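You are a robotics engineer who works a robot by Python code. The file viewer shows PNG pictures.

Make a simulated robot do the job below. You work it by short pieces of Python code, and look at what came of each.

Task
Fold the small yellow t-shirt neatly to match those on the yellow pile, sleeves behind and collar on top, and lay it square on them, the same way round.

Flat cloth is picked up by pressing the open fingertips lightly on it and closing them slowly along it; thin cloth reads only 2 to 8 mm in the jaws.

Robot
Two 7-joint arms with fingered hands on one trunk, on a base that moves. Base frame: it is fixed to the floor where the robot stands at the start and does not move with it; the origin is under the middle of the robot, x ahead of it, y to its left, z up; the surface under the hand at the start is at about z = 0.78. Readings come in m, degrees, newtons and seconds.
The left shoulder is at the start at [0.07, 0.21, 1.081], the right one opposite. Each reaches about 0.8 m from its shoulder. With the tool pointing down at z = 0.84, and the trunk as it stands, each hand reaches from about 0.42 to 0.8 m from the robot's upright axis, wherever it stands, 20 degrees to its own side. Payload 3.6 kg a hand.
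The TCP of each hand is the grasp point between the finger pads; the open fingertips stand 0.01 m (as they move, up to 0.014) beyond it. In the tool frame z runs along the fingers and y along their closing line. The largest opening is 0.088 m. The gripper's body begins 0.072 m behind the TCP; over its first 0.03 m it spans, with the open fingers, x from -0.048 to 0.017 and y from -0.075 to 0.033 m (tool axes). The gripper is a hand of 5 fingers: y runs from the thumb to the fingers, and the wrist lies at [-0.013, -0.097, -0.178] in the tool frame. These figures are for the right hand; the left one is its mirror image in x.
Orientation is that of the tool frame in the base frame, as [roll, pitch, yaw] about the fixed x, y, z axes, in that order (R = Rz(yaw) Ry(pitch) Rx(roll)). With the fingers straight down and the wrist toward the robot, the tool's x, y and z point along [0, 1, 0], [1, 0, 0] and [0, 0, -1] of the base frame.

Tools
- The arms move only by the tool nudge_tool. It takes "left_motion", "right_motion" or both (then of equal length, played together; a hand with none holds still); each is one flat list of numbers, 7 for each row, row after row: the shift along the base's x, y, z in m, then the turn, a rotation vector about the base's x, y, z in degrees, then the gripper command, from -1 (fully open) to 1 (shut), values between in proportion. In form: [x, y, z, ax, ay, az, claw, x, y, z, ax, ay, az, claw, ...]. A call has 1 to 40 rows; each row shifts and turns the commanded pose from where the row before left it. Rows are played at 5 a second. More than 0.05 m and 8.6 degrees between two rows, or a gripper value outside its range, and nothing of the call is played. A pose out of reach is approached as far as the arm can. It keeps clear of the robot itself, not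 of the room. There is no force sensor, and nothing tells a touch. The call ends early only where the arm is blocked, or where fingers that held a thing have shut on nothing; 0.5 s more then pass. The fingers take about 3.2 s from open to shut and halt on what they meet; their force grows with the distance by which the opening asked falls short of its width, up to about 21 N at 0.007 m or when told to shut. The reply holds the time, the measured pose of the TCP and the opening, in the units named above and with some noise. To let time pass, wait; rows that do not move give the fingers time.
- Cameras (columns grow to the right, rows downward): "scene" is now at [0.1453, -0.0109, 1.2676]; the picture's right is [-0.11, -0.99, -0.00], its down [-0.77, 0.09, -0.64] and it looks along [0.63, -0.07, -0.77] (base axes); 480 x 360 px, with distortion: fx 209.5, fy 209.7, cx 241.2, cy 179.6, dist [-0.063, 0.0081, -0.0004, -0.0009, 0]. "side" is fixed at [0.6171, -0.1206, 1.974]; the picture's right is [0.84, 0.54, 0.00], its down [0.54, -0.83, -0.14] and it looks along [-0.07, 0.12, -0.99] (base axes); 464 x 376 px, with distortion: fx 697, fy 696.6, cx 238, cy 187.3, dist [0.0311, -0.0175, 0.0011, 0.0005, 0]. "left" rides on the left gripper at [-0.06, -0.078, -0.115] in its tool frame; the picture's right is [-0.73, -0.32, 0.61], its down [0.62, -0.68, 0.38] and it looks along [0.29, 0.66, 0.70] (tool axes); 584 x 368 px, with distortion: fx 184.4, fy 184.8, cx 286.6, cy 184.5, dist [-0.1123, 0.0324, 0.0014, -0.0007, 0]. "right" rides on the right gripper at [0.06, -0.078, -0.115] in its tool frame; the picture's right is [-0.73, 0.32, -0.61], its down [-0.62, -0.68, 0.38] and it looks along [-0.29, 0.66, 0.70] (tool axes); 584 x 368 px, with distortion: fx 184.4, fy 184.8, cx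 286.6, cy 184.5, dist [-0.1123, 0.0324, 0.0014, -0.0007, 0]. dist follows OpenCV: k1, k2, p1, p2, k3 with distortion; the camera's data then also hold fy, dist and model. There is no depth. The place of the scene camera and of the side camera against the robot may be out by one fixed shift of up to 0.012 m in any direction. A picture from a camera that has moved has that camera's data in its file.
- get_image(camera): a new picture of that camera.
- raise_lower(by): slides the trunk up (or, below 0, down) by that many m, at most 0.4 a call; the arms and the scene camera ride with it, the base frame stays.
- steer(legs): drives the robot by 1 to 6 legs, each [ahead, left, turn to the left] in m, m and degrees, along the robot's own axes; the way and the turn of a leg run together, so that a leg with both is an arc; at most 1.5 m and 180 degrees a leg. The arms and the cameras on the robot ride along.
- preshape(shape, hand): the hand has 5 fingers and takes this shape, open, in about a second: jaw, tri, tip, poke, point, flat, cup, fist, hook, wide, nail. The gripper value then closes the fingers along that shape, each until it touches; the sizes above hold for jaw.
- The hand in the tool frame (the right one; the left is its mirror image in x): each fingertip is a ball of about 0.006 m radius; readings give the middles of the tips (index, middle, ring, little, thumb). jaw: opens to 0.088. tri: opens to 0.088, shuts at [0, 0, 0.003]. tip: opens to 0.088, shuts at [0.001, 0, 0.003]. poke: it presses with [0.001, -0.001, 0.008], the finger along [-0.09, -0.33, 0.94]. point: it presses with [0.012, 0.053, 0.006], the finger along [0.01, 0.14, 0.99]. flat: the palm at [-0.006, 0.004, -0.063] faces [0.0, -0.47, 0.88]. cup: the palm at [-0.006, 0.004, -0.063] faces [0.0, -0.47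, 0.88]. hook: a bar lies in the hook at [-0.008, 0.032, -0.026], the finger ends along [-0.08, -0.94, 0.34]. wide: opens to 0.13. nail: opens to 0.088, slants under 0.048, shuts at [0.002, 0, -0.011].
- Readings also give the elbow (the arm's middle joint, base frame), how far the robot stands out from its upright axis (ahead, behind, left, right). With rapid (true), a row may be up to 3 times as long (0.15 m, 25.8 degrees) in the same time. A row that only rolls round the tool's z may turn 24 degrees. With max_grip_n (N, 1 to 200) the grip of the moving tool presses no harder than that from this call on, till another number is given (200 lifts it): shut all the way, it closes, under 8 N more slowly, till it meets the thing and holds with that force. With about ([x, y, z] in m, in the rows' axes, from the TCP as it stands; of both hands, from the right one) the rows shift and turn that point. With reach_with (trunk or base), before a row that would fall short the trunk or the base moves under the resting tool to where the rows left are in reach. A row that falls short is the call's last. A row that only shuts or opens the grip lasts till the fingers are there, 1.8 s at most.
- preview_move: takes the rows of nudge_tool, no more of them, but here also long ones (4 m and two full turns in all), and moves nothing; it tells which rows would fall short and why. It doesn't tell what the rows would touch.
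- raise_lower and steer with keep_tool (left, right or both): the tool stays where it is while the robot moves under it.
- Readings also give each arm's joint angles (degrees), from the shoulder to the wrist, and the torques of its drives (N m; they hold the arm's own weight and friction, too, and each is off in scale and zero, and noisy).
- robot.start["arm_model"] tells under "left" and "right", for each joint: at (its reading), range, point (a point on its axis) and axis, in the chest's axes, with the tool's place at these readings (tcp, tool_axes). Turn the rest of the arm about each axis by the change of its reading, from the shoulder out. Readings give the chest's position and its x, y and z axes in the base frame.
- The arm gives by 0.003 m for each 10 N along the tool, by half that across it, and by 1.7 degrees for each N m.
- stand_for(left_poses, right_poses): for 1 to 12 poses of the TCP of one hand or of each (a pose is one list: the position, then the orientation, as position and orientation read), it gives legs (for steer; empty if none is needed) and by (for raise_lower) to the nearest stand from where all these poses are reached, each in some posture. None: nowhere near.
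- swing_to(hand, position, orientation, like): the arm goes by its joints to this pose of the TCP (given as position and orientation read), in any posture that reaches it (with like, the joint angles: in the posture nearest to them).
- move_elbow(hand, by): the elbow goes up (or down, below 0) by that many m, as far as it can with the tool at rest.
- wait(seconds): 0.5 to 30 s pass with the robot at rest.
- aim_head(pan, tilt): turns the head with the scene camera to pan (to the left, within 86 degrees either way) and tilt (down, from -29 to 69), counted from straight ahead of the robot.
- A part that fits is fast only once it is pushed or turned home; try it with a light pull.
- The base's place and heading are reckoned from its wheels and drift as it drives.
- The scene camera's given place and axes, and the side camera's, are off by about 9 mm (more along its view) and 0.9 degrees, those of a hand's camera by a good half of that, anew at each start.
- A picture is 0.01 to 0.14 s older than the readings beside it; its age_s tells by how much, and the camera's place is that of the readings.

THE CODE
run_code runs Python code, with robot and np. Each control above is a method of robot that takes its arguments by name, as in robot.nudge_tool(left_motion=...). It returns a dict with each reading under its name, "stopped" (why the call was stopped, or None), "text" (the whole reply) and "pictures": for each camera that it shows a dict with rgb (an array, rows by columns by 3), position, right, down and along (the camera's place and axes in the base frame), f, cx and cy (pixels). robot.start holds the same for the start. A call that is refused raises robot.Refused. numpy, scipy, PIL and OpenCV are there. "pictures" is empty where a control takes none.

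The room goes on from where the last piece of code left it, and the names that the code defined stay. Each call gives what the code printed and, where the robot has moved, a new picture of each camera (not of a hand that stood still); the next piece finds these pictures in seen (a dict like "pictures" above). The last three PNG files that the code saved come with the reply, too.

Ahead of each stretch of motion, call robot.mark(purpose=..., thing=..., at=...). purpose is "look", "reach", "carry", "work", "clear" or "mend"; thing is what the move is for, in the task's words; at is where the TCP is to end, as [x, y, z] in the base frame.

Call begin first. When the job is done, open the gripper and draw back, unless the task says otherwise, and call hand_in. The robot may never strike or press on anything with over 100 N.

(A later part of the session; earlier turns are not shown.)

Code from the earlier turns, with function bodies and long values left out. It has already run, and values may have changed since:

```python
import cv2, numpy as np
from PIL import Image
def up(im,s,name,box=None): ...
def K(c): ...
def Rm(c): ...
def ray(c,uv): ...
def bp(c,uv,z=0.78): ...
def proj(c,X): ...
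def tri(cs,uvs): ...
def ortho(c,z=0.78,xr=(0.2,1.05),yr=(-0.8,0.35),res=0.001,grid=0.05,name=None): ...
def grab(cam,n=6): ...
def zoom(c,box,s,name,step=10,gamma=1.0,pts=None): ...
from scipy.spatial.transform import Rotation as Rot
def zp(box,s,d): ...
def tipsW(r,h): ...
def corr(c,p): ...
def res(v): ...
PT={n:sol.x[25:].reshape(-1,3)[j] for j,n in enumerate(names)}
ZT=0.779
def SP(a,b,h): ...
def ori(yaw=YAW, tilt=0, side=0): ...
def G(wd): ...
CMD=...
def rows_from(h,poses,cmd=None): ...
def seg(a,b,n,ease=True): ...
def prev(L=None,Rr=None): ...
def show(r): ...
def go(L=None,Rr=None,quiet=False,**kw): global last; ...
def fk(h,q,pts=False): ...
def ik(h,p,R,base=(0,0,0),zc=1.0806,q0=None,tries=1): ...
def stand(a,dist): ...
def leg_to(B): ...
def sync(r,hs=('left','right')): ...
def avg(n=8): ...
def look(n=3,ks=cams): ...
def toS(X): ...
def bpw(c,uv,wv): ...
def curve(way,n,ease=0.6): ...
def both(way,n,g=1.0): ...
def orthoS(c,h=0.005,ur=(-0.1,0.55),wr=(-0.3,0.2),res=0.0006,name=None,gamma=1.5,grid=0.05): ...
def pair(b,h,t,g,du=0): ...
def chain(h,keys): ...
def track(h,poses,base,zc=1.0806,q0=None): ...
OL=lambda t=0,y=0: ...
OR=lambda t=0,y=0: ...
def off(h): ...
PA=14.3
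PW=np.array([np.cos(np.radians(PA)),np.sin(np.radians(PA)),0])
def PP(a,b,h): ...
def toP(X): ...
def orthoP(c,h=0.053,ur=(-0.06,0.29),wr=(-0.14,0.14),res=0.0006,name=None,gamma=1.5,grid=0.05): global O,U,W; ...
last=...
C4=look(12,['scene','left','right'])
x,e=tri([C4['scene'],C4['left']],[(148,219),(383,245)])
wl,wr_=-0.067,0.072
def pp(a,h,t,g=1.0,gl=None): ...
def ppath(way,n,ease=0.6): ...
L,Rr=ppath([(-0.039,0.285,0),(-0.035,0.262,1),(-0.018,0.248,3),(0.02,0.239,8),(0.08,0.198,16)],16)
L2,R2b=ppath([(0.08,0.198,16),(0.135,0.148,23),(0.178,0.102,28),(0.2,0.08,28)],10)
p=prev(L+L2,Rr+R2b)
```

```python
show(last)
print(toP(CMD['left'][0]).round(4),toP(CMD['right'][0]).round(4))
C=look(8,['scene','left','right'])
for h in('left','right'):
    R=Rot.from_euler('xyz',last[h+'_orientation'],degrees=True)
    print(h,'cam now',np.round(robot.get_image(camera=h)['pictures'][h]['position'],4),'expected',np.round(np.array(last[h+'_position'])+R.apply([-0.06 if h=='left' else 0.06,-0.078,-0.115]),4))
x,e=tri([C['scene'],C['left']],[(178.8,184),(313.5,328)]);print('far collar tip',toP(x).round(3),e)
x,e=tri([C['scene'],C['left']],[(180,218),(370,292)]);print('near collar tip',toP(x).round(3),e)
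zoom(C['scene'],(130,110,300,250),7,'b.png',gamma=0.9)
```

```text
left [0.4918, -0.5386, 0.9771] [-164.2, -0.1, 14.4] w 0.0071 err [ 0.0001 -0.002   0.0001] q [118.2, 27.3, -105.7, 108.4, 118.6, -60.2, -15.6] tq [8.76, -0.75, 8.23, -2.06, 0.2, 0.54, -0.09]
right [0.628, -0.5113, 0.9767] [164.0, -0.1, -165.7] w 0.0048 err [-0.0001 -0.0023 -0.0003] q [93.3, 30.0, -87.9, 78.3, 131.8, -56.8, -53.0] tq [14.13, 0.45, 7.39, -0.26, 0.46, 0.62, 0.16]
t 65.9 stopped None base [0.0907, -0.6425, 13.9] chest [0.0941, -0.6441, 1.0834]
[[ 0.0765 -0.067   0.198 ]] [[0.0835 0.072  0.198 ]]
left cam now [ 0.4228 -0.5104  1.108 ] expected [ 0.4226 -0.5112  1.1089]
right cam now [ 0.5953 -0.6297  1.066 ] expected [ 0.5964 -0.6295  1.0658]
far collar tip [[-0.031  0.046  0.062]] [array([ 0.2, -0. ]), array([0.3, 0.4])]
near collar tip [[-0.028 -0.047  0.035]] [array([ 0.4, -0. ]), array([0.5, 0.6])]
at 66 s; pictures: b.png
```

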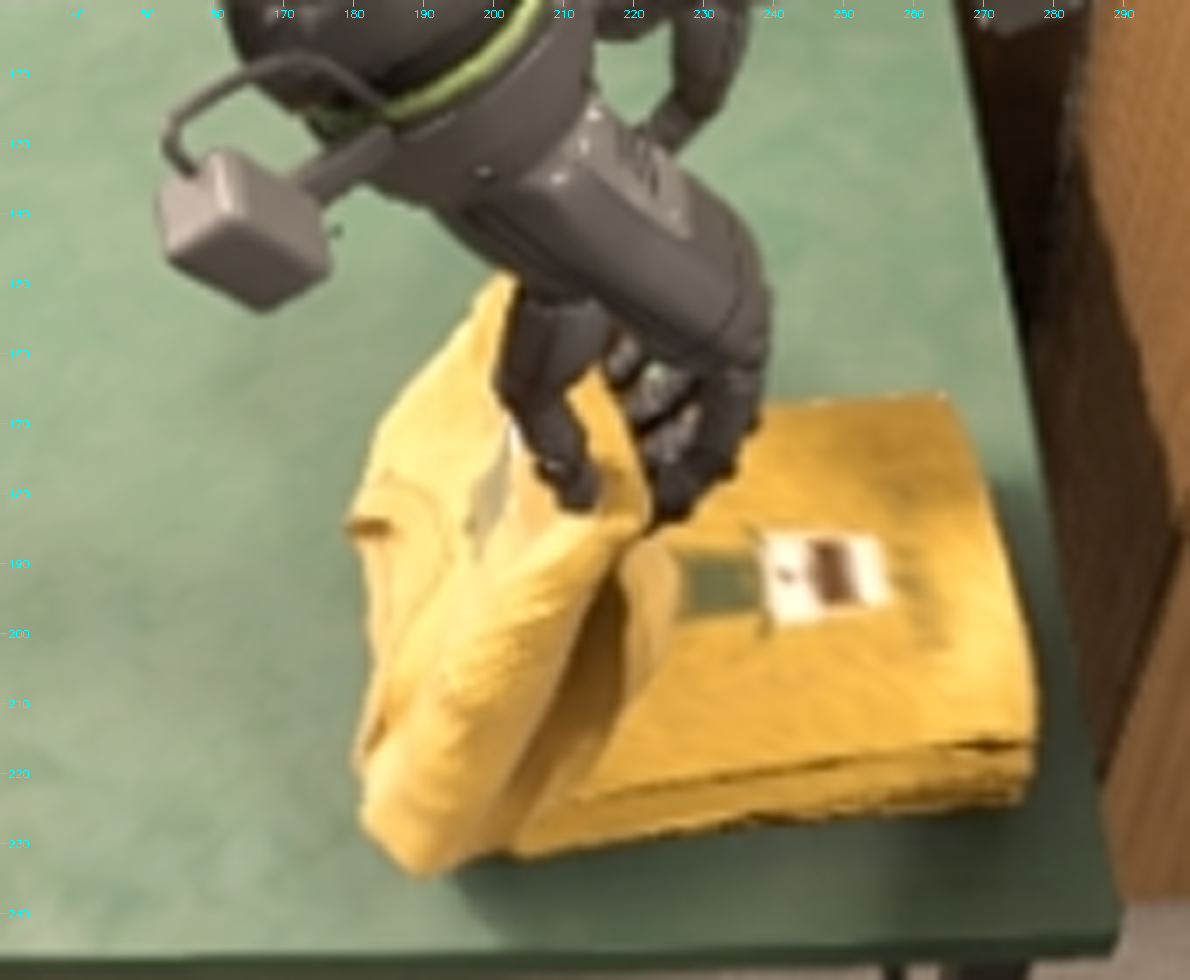

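```python
robot.mark(purpose='carry',thing='small yellow t-shirt',at=PP(0.205,wr_,0.078).round(3).tolist())
L,Rr=ppath([(0.08,0.198,16),(0.133,0.148,23),(0.172,0.107,28),(0.19,0.089,28)],13)
p=prev(L,Rr)
if 'every row' in p['text']:
    r=go(L,Rr)
    print(toP(r['left_position']),toP(r['right_position']))
    C=look(8,['scene','left','right'])
    zoom(C['scene'],(160,130,310,250),8,'b.png',gamma=1.2)
    zoom(C['right'],(0,60,340,368),3,'c.png',gamma=0.9,step=20)
    zoom(C['left'],(150,100,480,368),3,'a.png',gamma=1.3,step=20)
```

```text
every row is in reach
left fingertips at the last pose, as now bent (base frame): [[0.514, -0.655, 0.86], [0.529, -0.65, 0.861], [0.543, -0.645, 0.864], [0.556, -0.646, 0.874], [0.516, -0.641, 0.87]]
right fingertips at the last pose, as now bent (base frame): [[0.645, -0.608, 0.87], [0.66, -0.605, 0.869], [0.677, -0.608, 0.869], [0.689, -0.609, 0.88], [0.652, -0.621, 0.866]]
left [0.5192, -0.6449, 0.8681] [-151.8, -0.2, 14.3] w 0.0071 err [ 0.0003 -0.0017  0.0001] q [107.1, -2.0, -111.0, 87.9, 109.8, -61.2, -6.5] tq [9.32, 1.09, 7.9, -1.27, 0.16, 0.37, -0.08]
right [0.6553, -0.6174, 0.8682] [151.9, 0.1, -165.8] w 0.0048 err [-0.     -0.0018  0.0002] q [71.6, 43.3, -78.4, 75.0, 141.2, -60.5, -81.0] tq [13.69, 1.46, 6.46, 0.93, 0.54, 0.31, 0.23]
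t 69.9 stopped None base [0.0907, -0.6425, 13.9] chest [0.0943, -0.6451, 1.0825]
[[ 0.18823992 -0.06711476  0.0891    ]] [[0.19520855 0.07156075 0.0892    ]]
at 71 s; pictures: scene, right, left, side, b.png, c.png, a.png
```

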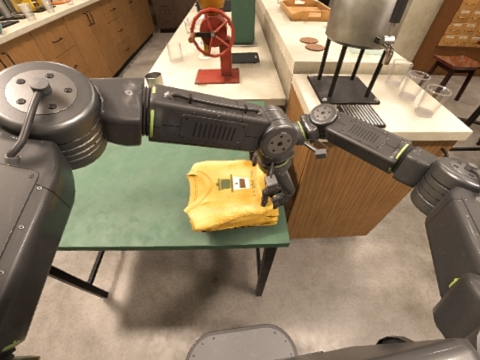

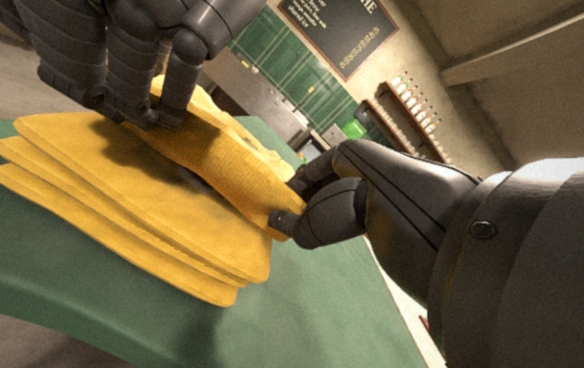

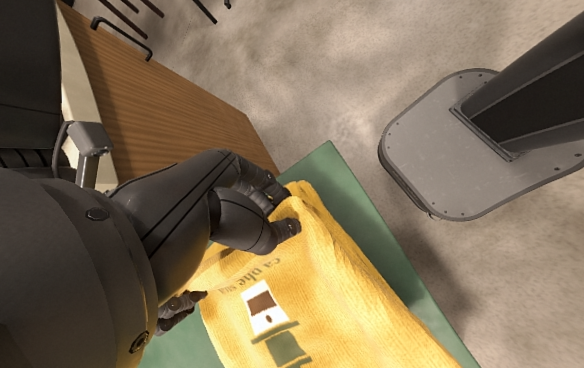

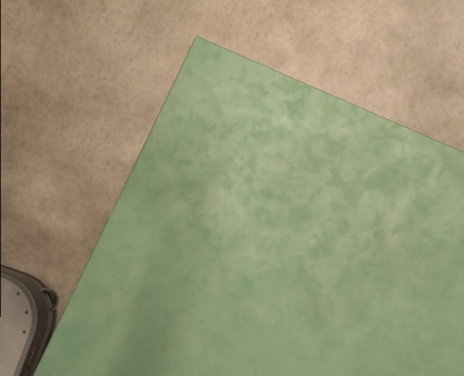

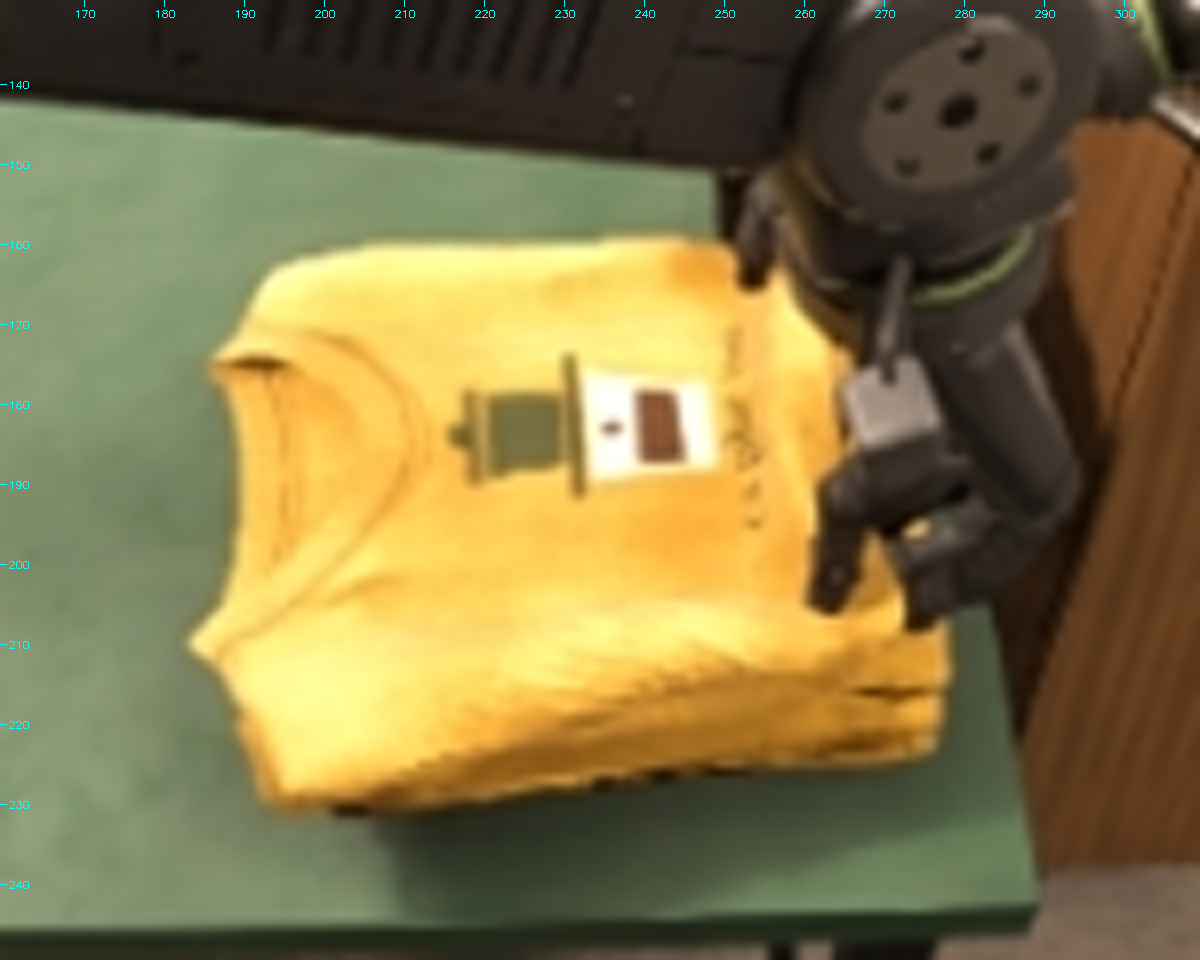

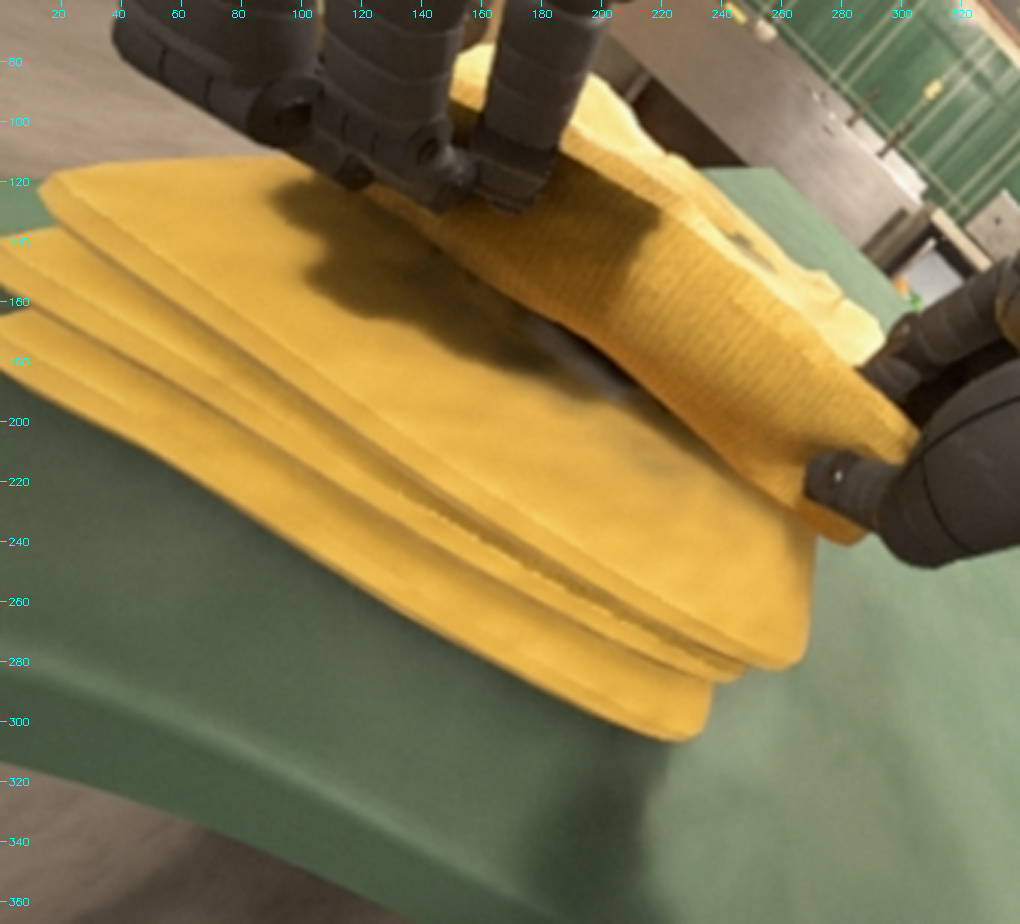

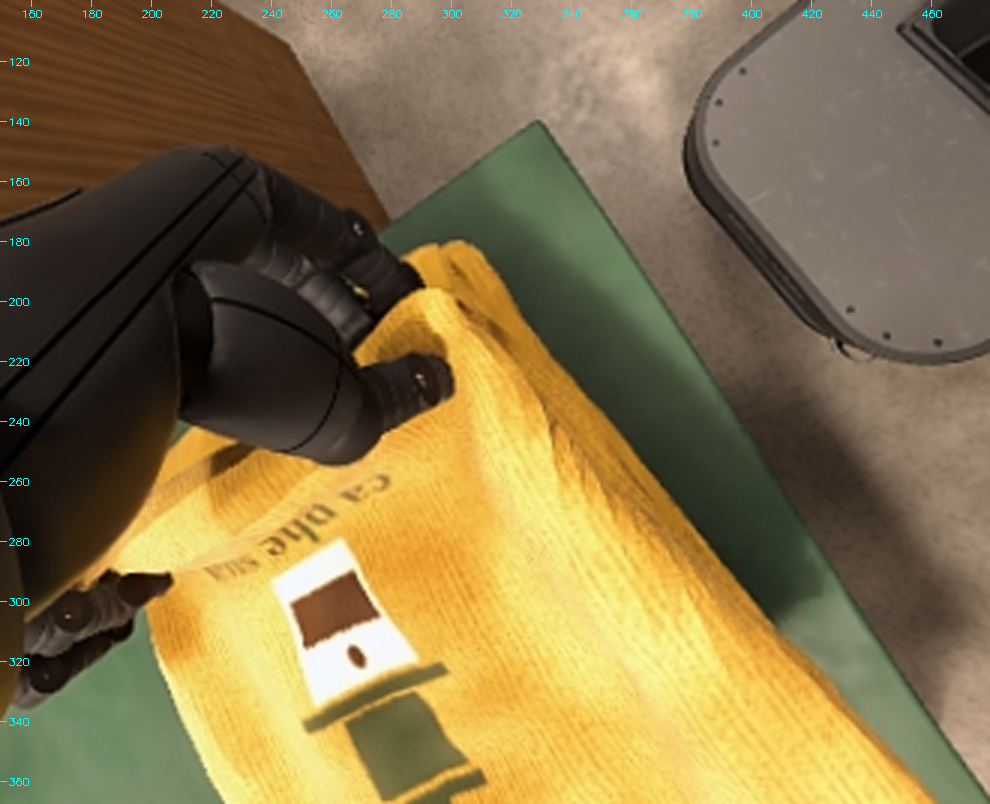

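```python
ps=zp((160,130),8,dict(br=(659,427),dot=(612,428),gr=(524,432),fc=(210,365),nc=(188,643),ns=(275,808),fs=(275,270)))
pl=zp((150,100),3,dict(br=(335,609),dot=(357,657),gr=(405,745)))
for k in pl:
    x,e=tri([C['scene'],C['left']],[ps[k],pl[k]]);print(k,toP(x).round(4),e)
for k in('fc','nc','ns','fs'): print(k,[toP(bp(C['scene'],[ps[k]],ZT+hh))[0].round(3).tolist() for hh in(0.05,0.06,0.07,0.08)])
# pile fold corners
pr=zp((0,60),3,dict(n=(42,185),f=(790,668)))
for k in pr: print('pile corner',k,[toP(bp(C['right'],[pr[k]],ZT+hh))[0].round(3).tolist() for hh in(0.045,0.05,0.055)])
print('pile print',toP(bp(C4['scene'],[(248.3,191.2),(232,193.2)],ZT+0.053)).round(3))
Image.fromarray(np.hstack([orthoP(C4['scene'],gamma=1.0),orthoP(C['scene'],h=0.075,gamma=1.3)])).save('a.png')
```

```text
br [[0.1423 0.0138 0.075 ]] [array([-0. ,  0.1]), array([-0.3,  0.1])]
dot [[0.1266 0.0138 0.0777]] [array([0., 0.]), array([-0.1,  0. ])]
gr [[0.0973 0.0146 0.0795]] [array([0., 0.]), array([-0.1,  0.1])]
fc [[-0.015, 0.087, 0.05], [-0.012, 0.077, 0.06], [-0.01, 0.068, 0.07], [-0.008, 0.059, 0.08]]
nc [[-0.018, -0.033, 0.05], [-0.015, -0.04, 0.06], [-0.013, -0.046, 0.07], [-0.01, -0.053, 0.08]]
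ns [[0.011, -0.096, 0.05], [0.013, -0.101, 0.06], [0.015, -0.106, 0.07], [0.017, -0.111, 0.08]]
fs [[0.008, 0.132, 0.05], [0.01, 0.122, 0.06], [0.012, 0.112, 0.07], [0.014, 0.102, 0.08]]
pile corner n [[0.213, -0.087, 0.045], [0.218, -0.082, 0.05], [0.222, -0.077, 0.055]]
pile corner f [[0.216, 0.093, 0.045], [0.22, 0.09, 0.05], [0.225, 0.086, 0.055]]
pile print [[0.156 0.001 0.053]
 [0.111 0.001 0.053]]
at 71 s; pictures: a.png
```

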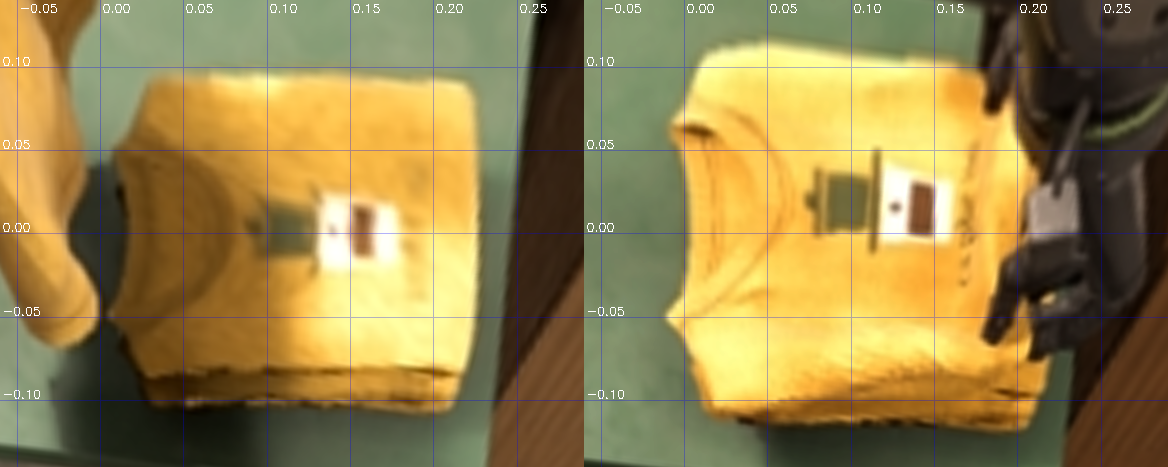

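```python
print('cabinet foot',toP(bp(C4['scene'],[(290,237),(365,234)],0.0)).round(2),'counter corner',[toP(bp(C4['scene'],[(315,134)],z))[0].round(2).tolist() for z in(0.88,0.92,0.96)])
print('right elbow',toP(last['right_elbow']).round(2))
L,Rr=ppath([(0.19,0.089,28),(0.2,0.081,28),(0.2045,0.075,28)],4)
r=go(L,Rr)
print(toP(tipsW(r,'left')).round(3),toP(tipsW(r,'right')).round(3))
C=look(8,['scene','left','right'])
zoom(C['scene'],(160,130,310,250),8,'b.png',gamma=1.2)
Image.fromarray(np.hstack([orthoP(C4['scene'],gamma=1.0),orthoP(C['scene'],h=0.075,gamma=1.3)])).save('a.png')
zoom(C['right'],(0,60,340,368),3,'c.png',gamma=0.9,step=20)
```

```text
cabinet foot [[ 0.48  0.2  -0.78]
 [ 0.99  0.15 -0.78]] counter corner [[0.39, 0.16, 0.1], [0.36, 0.11, 0.14], [0.34, 0.06, 0.18]]
right elbow [[ 0.48 -0.18  0.23]]
left [0.5225, -0.6586, 0.8546] [-151.8, -0.1, 14.4] w 0.0071 err [ 0.     -0.0014  0.0006] q [99.9, -3.2, -105.8, 84.7, 102.2, -66.1, -4.7] tq [9.47, -0.06, 8.54, -1.27, 0.17, 0.45, -0.01]
right [0.6586, -0.6313, 0.8546] [151.9, 0.1, -165.8] w 0.0048 err [-0.0003 -0.0016  0.0006] q [69.8, 43.9, -78.0, 73.1, 141.8, -61.9, -83.9] tq [12.52, 1.86, 6.37, 0.46, 0.47, 0.15, 0.14]
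t 76.3 stopped None base [0.0907, -0.6425, 13.9] chest [0.0943, -0.6451, 1.0841]
[[ 0.211 -0.074  0.069]
 [ 0.209 -0.058  0.069]
 [ 0.208 -0.044  0.072]
 [ 0.214 -0.031  0.081]
 [ 0.198 -0.069  0.077]] [[0.198 0.065 0.077]
 [0.198 0.079 0.077]
 [0.206 0.096 0.077]
 [0.21  0.107 0.087]
 [0.213 0.068 0.073]]
at 76 s; pictures: scene, right, left, side, b.png, a.png, c.png
```

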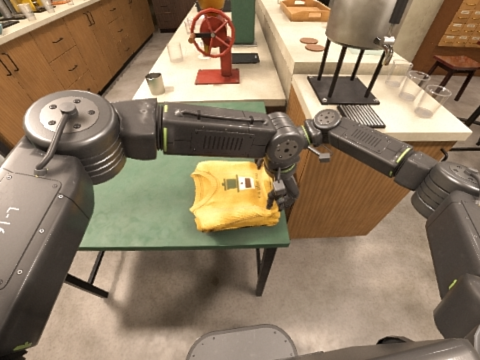

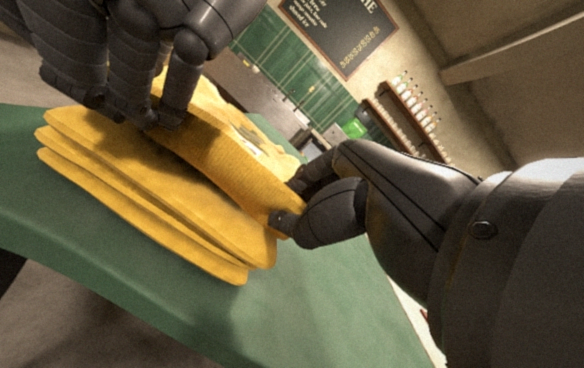

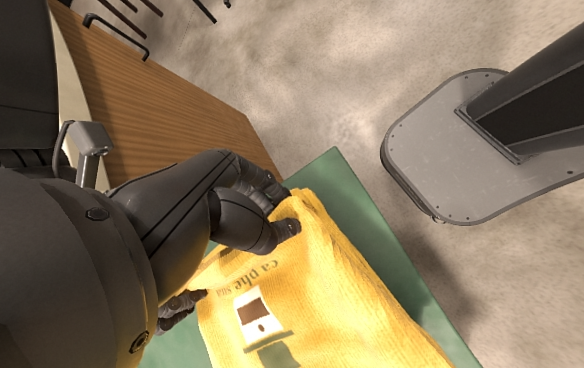

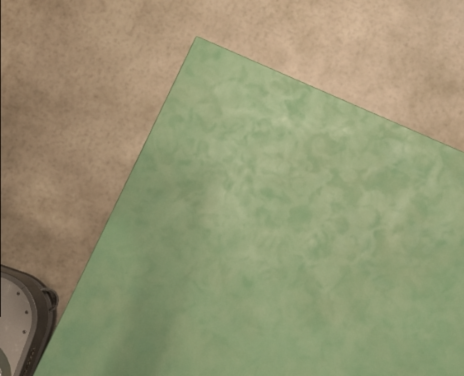

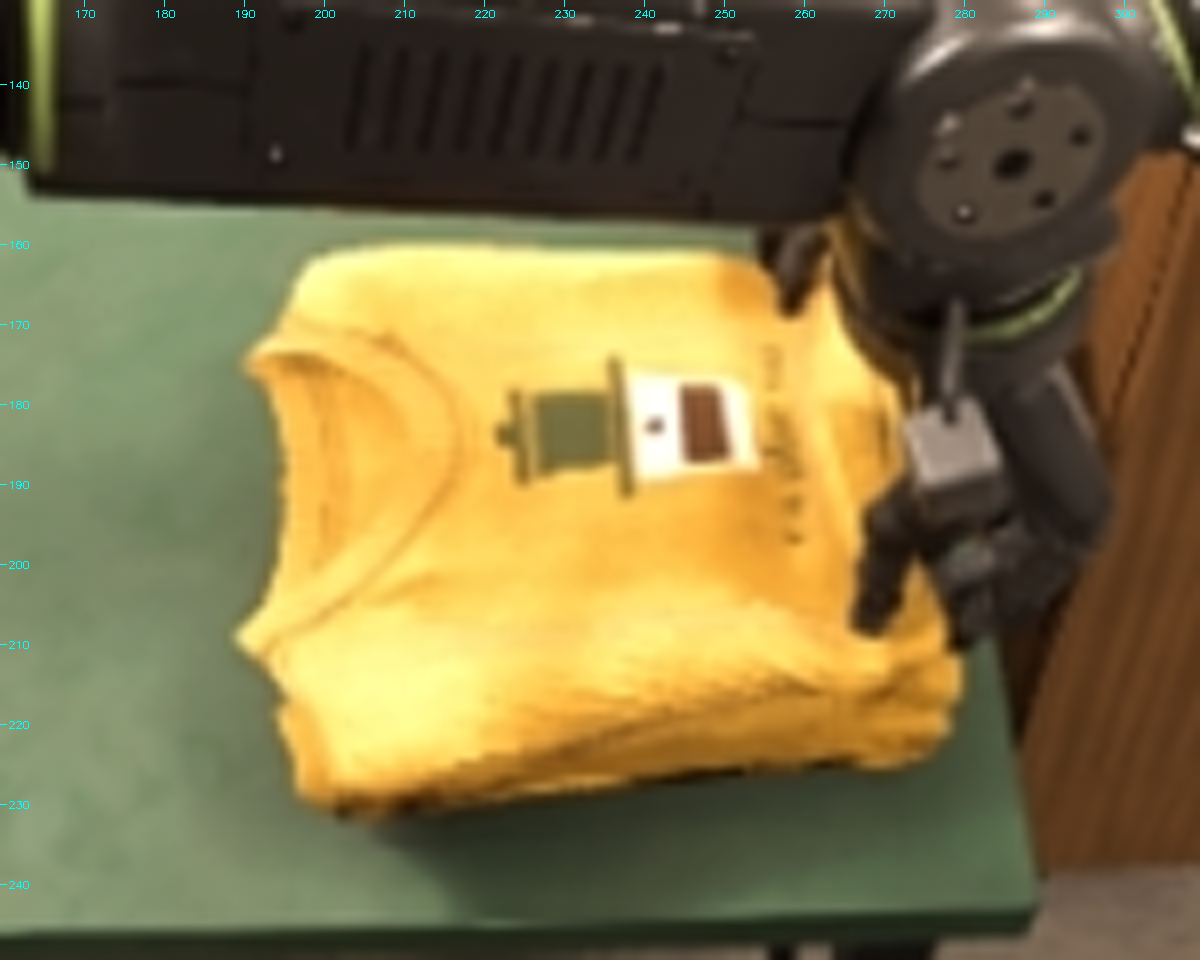

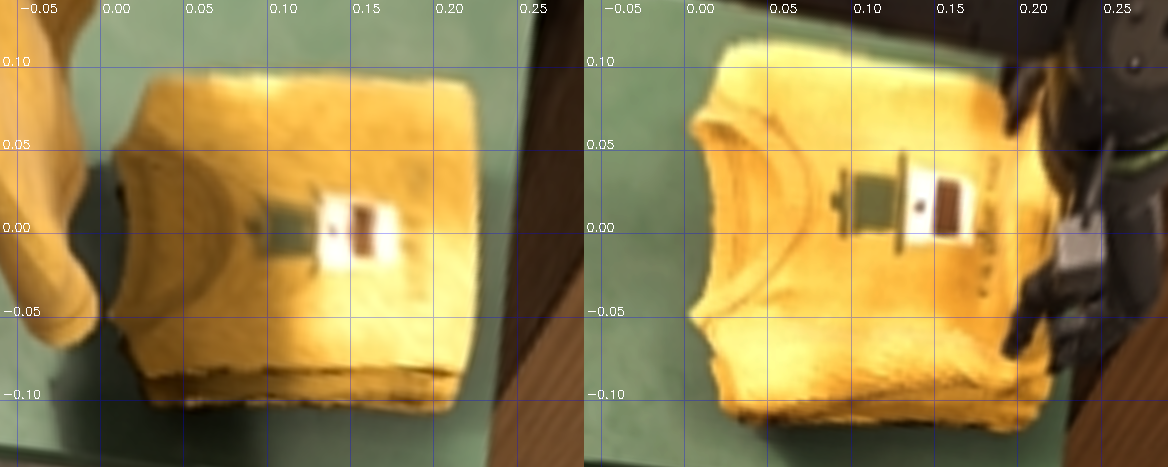

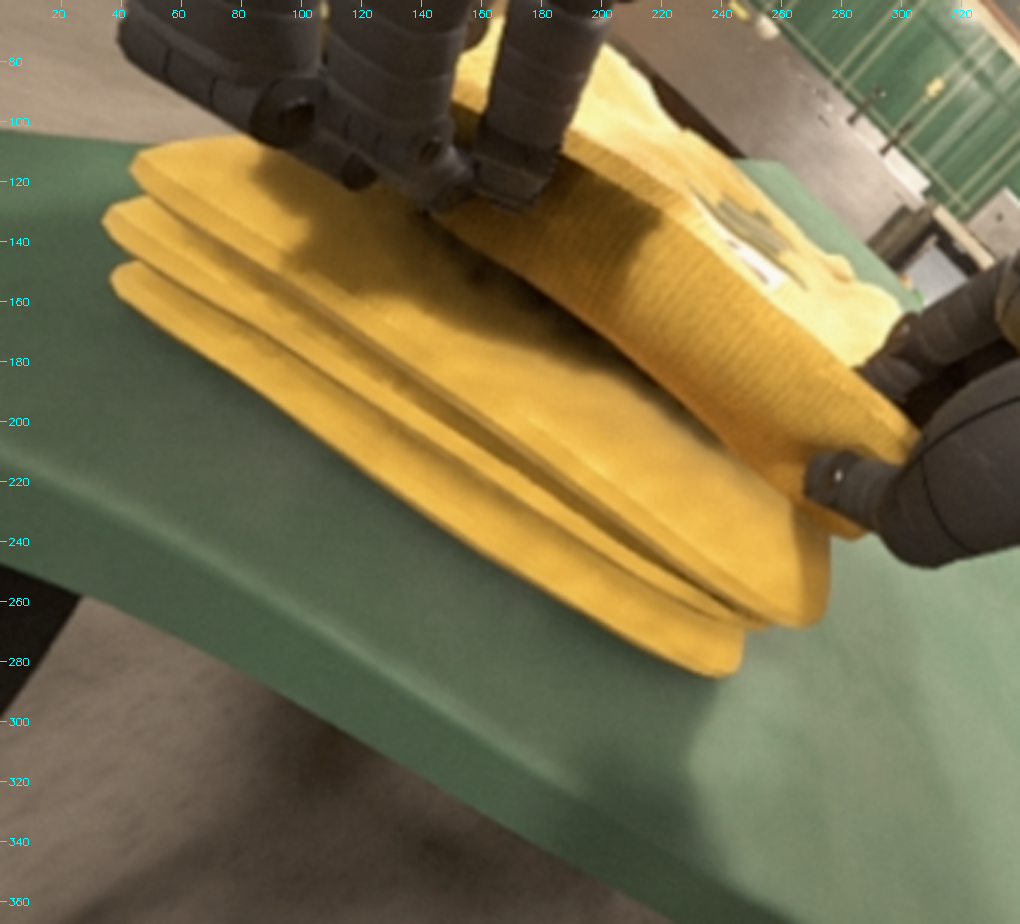

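```python
ok=True
for h in('left','right'):
    R=Rot.from_euler('xyz',last[h+'_orientation'],degrees=True)
    d=np.array(robot.get_image(camera=h)['pictures'][h]['position'])-(np.array(last[h+'_position'])+R.apply([-0.06 if h=='left' else 0.06,-0.078,-0.115]))
    print(h,d.round(4),toP(CMD[h][0]).round(4),CMD[h][2]);ok&=np.linalg.norm(d)<0.004
if ok:
    robot.mark(purpose='clear',thing='small yellow t-shirt',at=PP(0.235,wr_,0.19).round(3).tolist())
    k1=pp(0.2055,0.079,28,G(0.034));k2=pp(0.23,0.112,22,G(0.046));k3=pp(0.235,0.19,8,G(0.066))
    L,Rr=[chain(h,[(k1[i],7,False),(k2[i],5,False),(k3[i],5,True)]) for i,h in enumerate(('left','right'))]
    p=prev(L,Rr)
    if 'every row' in p['text']:
        r=go(L,Rr)
        C=look(10,['scene','left','right'])
        zoom(C['scene'],(160,130,310,250),8,'b.png',gamma=1.2)
        zoom(C['right'],(0,60,340,368),3,'c.png',gamma=0.9,step=20)
        zoom(C['left'],(180,100,510,368),3,'a.png',gamma=1.3,step=20)
```

```text
left [ 0.0001  0.0007 -0.0007] [[ 0.201 -0.067  0.075]] 1.0
right [-0.0009 -0.0003  0.0003] [[0.208 0.072 0.075]] 1.0
every row is in reach
left fingertips at the last pose, as now bent (base frame): [[0.526, -0.7, 0.965], [0.541, -0.694, 0.966], [0.554, -0.689, 0.968], [0.567, -0.687, 0.978], [0.527, -0.683, 0.969]]
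right fingertips at the last pose, as now bent (base frame): [[0.656, -0.651, 0.967], [0.671, -0.648, 0.967], [0.688, -0.651, 0.969], [0.699, -0.648, 0.98], [0.663, -0.665, 0.968]]
left [0.5299, -0.6878, 0.9695] [-171.7, 0.0, 14.2] w 0.0673 err [-0.0001 -0.001   0.0005] q [98.8, 5.7, -86.0, 90.7, 100.7, -66.0, -4.2] tq [10.27, 0.19, 9.68, -0.48, 0.3, 0.47, -0.09]
right [0.6661, -0.6609, 0.9694] [171.8, 0.0, -165.9] w 0.0666 err [-0.0003 -0.0017  0.0004] q [92.7, 45.0, -85.1, 78.0, 129.0, -72.8, -60.8] tq [13.73, -0.49, 6.69, -0.46, 0.35, 0.34, 0.22]
t 81.5 stopped None base [0.0907, -0.6425, 13.9] chest [0.0942, -0.645, 1.0839]
at 82 s; pictures: scene, right, left, side, b.png, c.png, a.png
```

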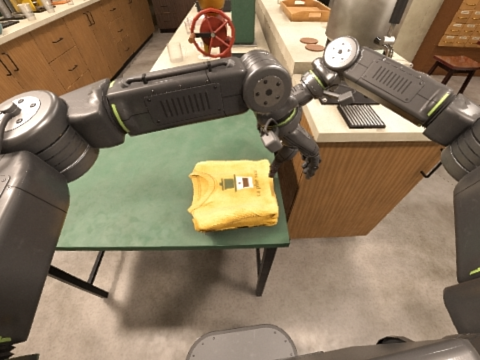

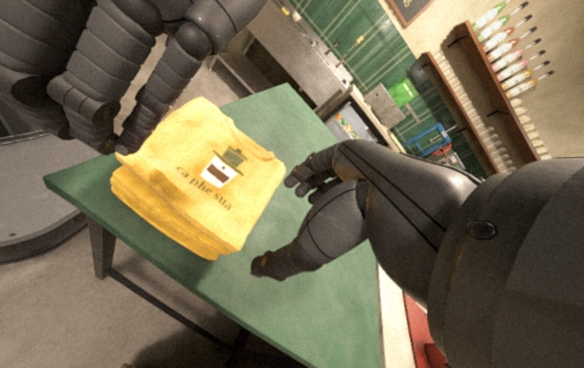

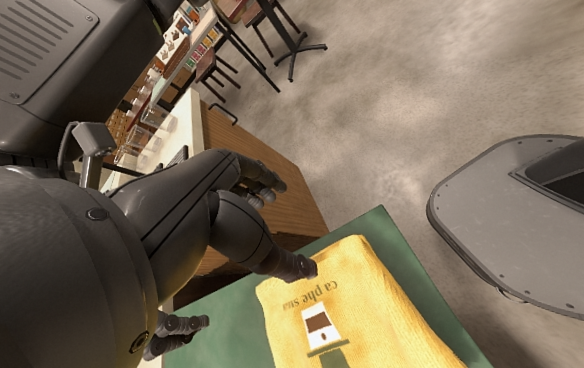

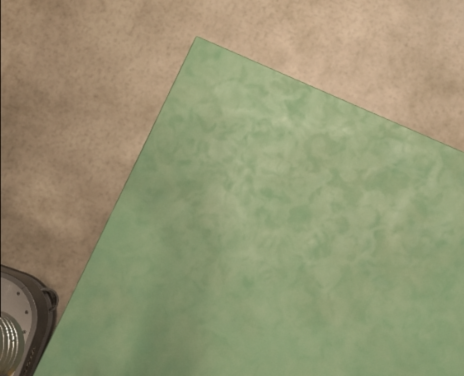

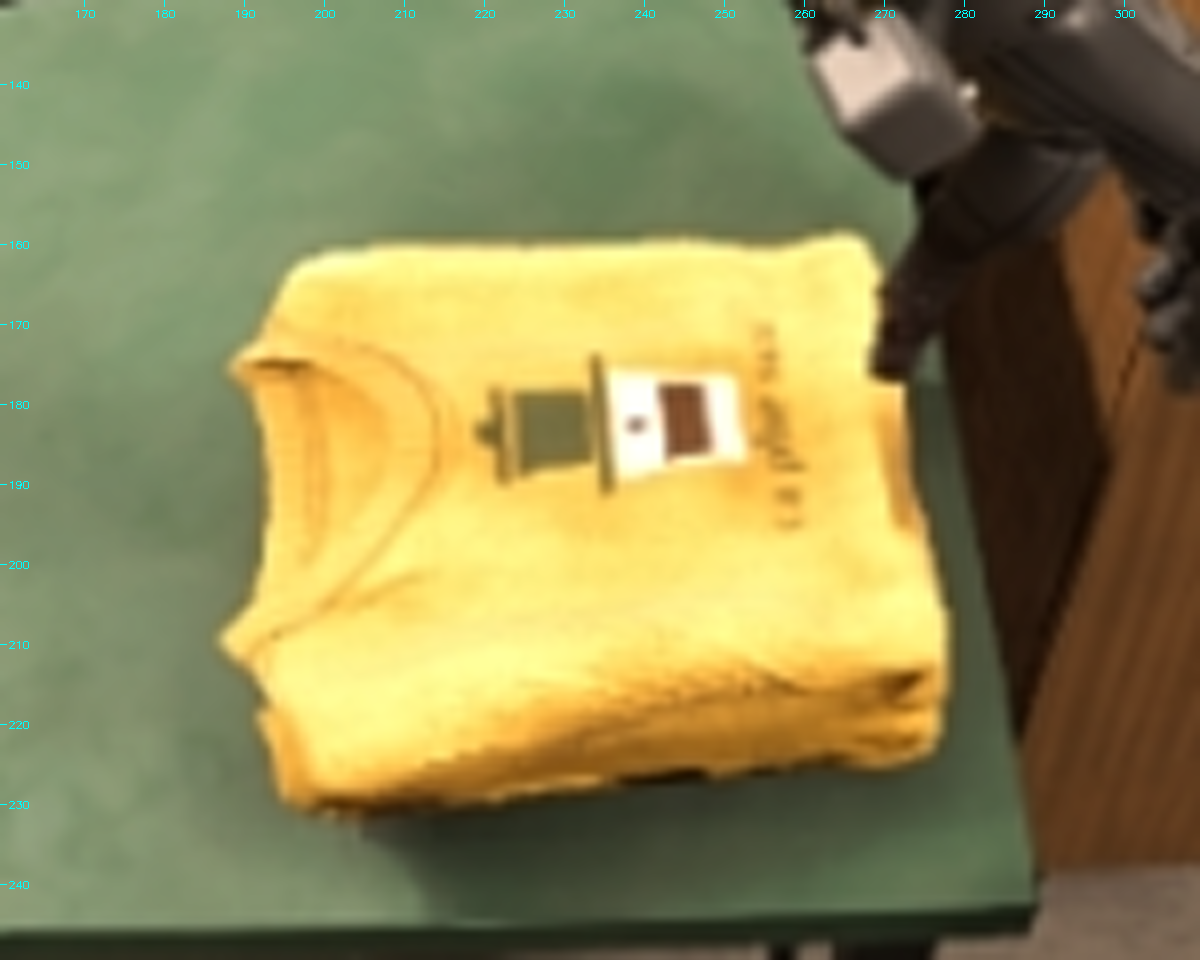

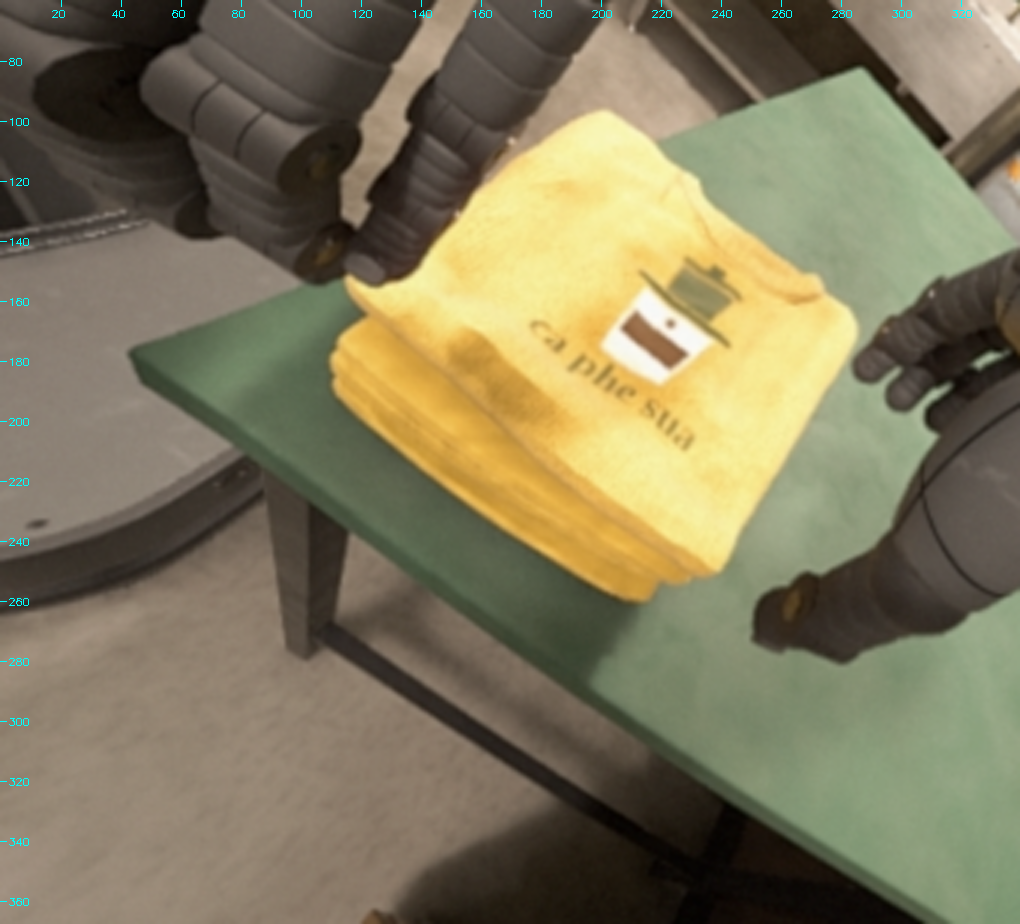

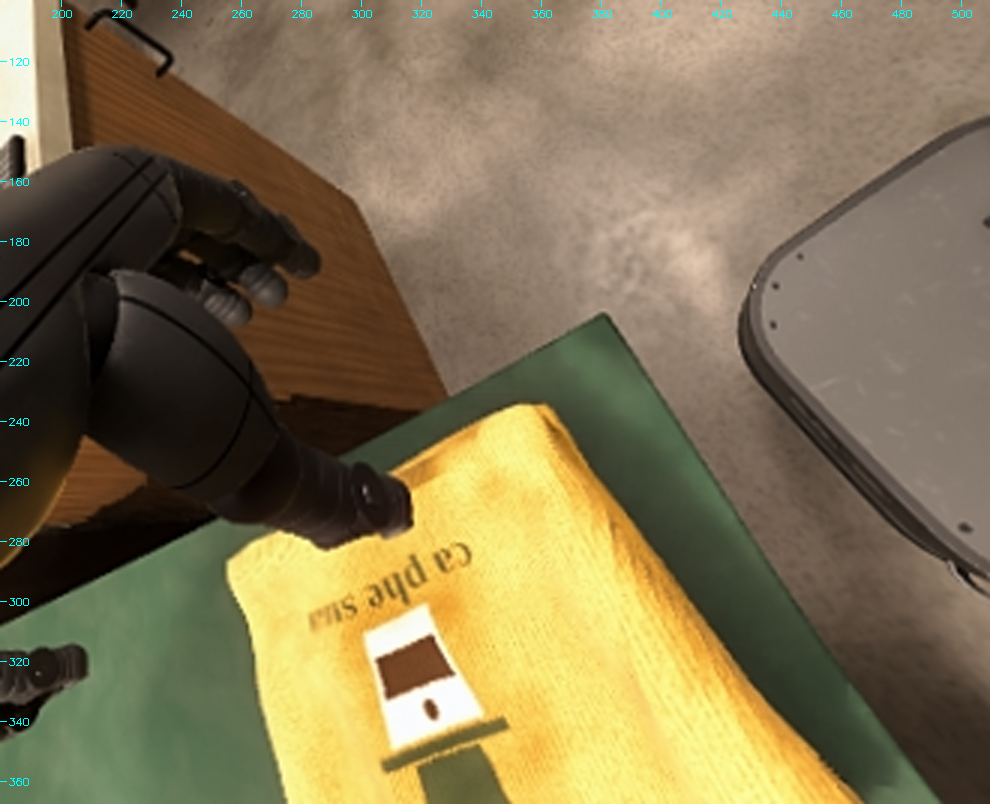

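```python
ps=zp((160,130),8,dict(br=(685,420),gr=(550,430),fc=(228,367),nc=(219,641),ns=(312,790),fs=(297,264),ff=(862,236),nf=(940,655)))
pr=zp((0,60),3,dict(br=(655,340),gr=(705,288),fc=(818,275),nc=(694,176),ns=(606,110),fs=(857,322),ff=(720,570),nf=(345,280)))
F={}
for k in ps:
    x,e=tri([C['scene'],C['right']],[ps[k],pr[k]]);F[k]=toP(x)[0];print(k,F[k].round(3),e)
def outline(im,ur=(-0.06,0.29),wr=(-0.14,0.14),res=0.0006):
    poly=[(0.005,-0.046),(0.026,-0.086),(0.221,-0.083),(0.223,0.091),(0.03,0.094),(0.005,0.054)]
    pts=np.array([[(a-ur[0])/res,(wr[1]-b)/res] for a,b in poly],np.int32);cv2.polylines(im,[pts],True,(255,0,0),1);return im
Image.fromarray(np.vstack([np.hstack([outline(orthoP(C['scene'],h=0.07,gamma=1.6)),outline(orthoP(C['right'],h=0.07,gamma=1.6))]),np.hstack([outline(orthoP(C['left'],h=0.07,gamma=1.6)),outline(orthoP(C4['scene'],gamma=1.0))])])).save('a.png')
a=zoom(C['scene'],(180,195,290,245),10,None,gamma=1.0);b=zoom(C4['scene'],(180,195,290,245),10,None,gamma=1.0)
Image.fromarray(np.vstack([a,b])).save('b.png')
```

```text
br [0.15  0.01  0.084] [array([-0., -0.]), array([-0.1,  0. ])]
gr [0.105 0.011 0.087] [array([-0.3, -0.4]), array([-0.9,  0.1])]
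fc [-0.003  0.066  0.07 ] [array([0.2, 0.4]), array([ 0.5, -0.1])]
nc [-0.005 -0.042  0.062] [array([0.3, 0.4]), array([ 0.6, -0. ])]
ns [ 0.025 -0.103  0.075] [array([-0.1, -0.1]), array([-0.3,  0. ])]
fs [0.022 0.104 0.08 ] [array([0.1, 0.3]), array([ 0.4, -0.1])]
ff [0.227 0.088 0.083] [array([-0.2, -0.2]), array([-0.6,  0.1])]
nf [ 0.214 -0.087  0.078] [array([0.1, 0.1]), array([ 0.4, -0. ])]
at 82 s; pictures: a.png, b.png
```

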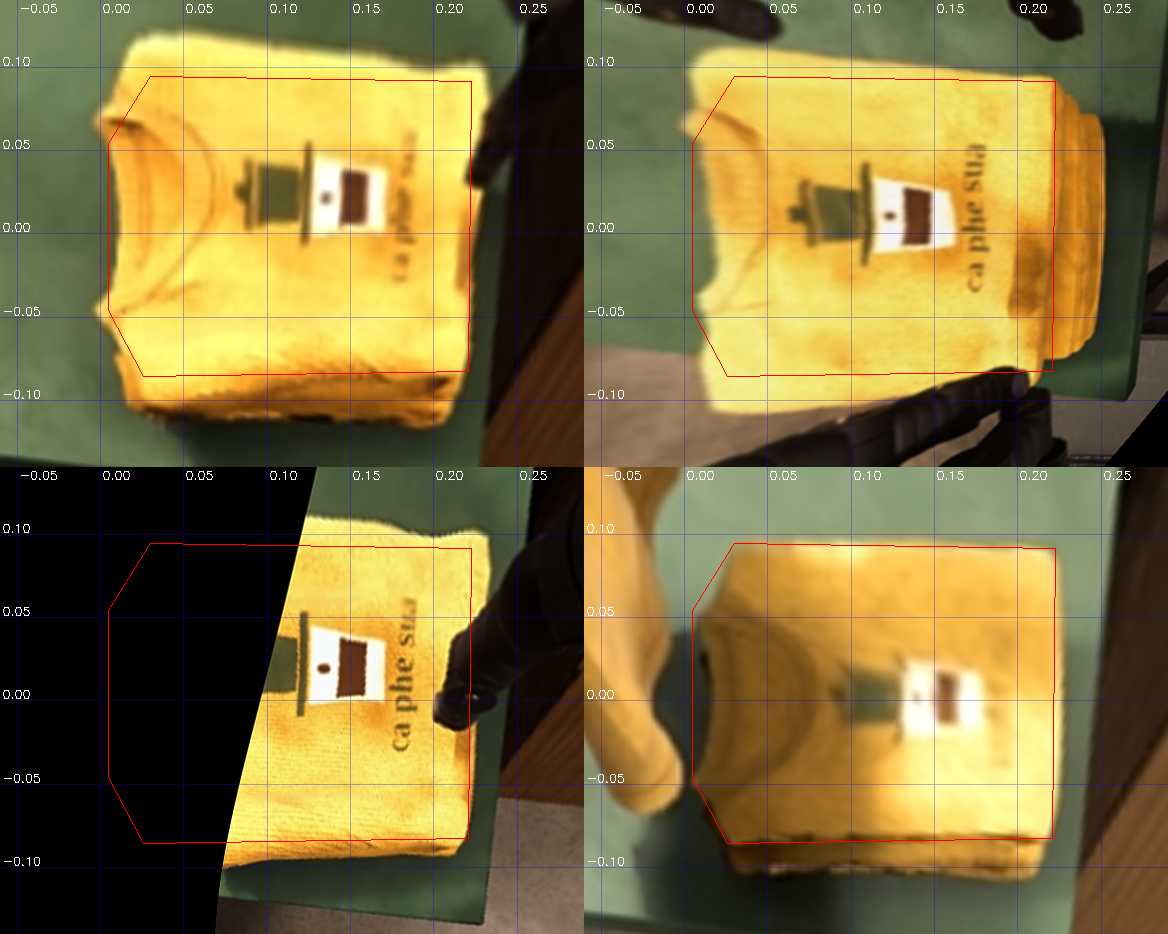

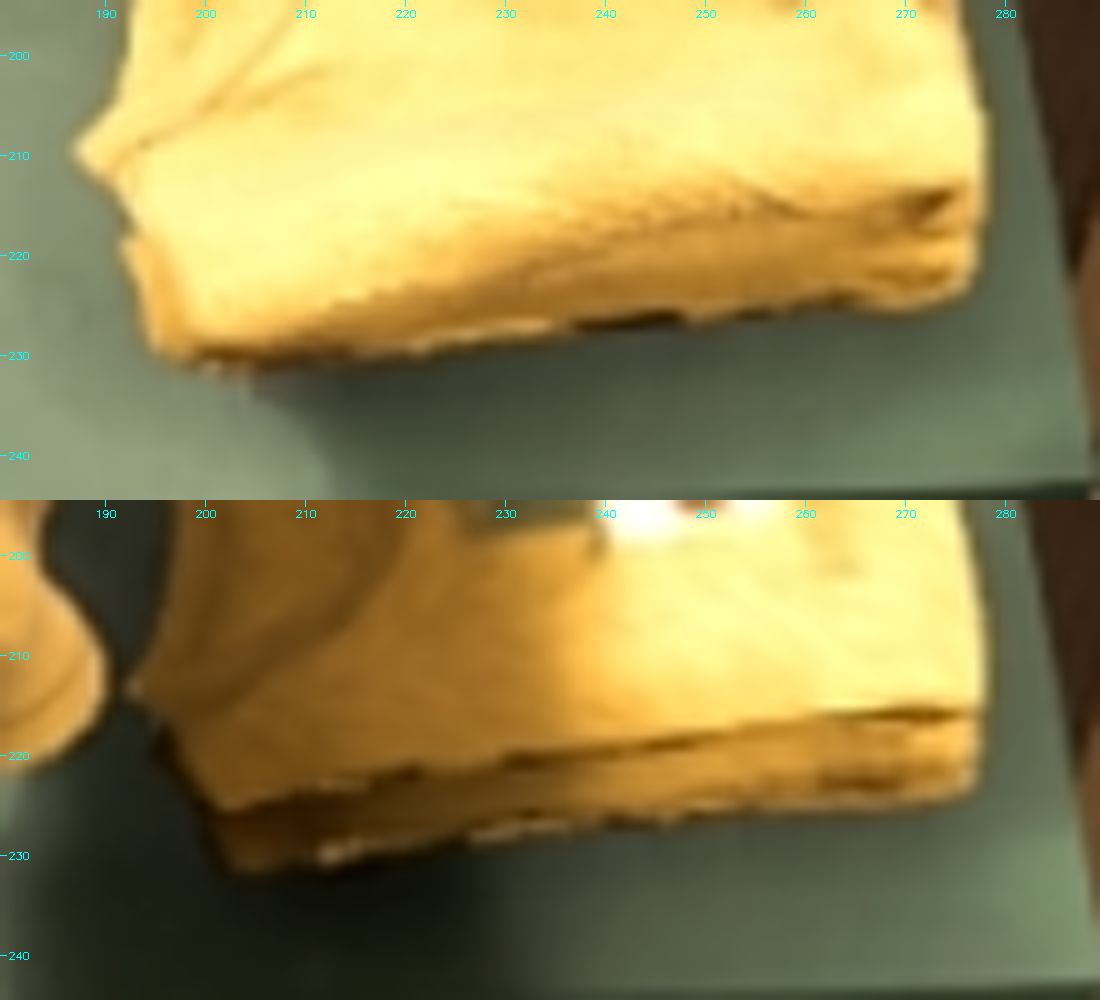

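```python
robot.mark(purpose='clear',thing='small yellow t-shirt',at=PP(0.29,-0.04,0.27).round(3).tolist())
L=seg(CMD['left'],(PP(0.02,-0.14,0.27),ori(PA-55),-1.0),10);Rr=seg(CMD['right'],(PP(0.29,-0.04,0.27),ori(PA+65),-1.0),10)
p=prev(L,Rr)
if 'every row' in p['text']:
    r=go(L,Rr)
    C5=look(10,['scene','left','right'])
    zoom(C5['scene'],(160,130,310,250),8,'a.png',gamma=1.2)
    up(C5['left']['rgb'],2,'b.png');up(C5['right']['rgb'],2,'c.png')
```

```text
every row is in reach
left fingertips at the last pose, as now bent (base frame): [[0.433, -0.53, 1.045], [0.443, -0.519, 1.046], [0.453, -0.509, 1.048], [0.459, -0.5, 1.061], [0.377, -0.475, 1.046]]
right fingertips at the last pose, as now bent (base frame): [[0.572, -0.699, 1.046], [0.586, -0.701, 1.046], [0.6, -0.704, 1.049], [0.613, -0.706, 1.061], [0.563, -0.777, 1.046]]
left [0.4071, -0.5007, 1.0494] [-179.9, -0.2, 49.3] w 0.0823 err [ 0.0001 -0.0008  0.0004] q [112.7, 52.3, -78.7, 137.2, 99.6, -68.5, 36.8] tq [6.25, -1.35, 6.63, -2.23, -0.11, 0.65, -0.06]
right [0.5704, -0.7378, 1.0491] [179.9, 0.2, 169.1] w 0.087 err [-0.0002 -0.001   0.0001] q [111.8, 67.5, -88.5, 112.5, 117.5, -71.1, -18.2] tq [8.86, -2.78, 6.54, -1.49, 0.2, 0.58, 0.22]
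t 84.3 stopped None base [0.0907, -0.6425, 13.9] chest [0.0932, -0.6447, 1.0825]
at 84 s; pictures: scene, right, left, side, a.png, b.png, c.png
```

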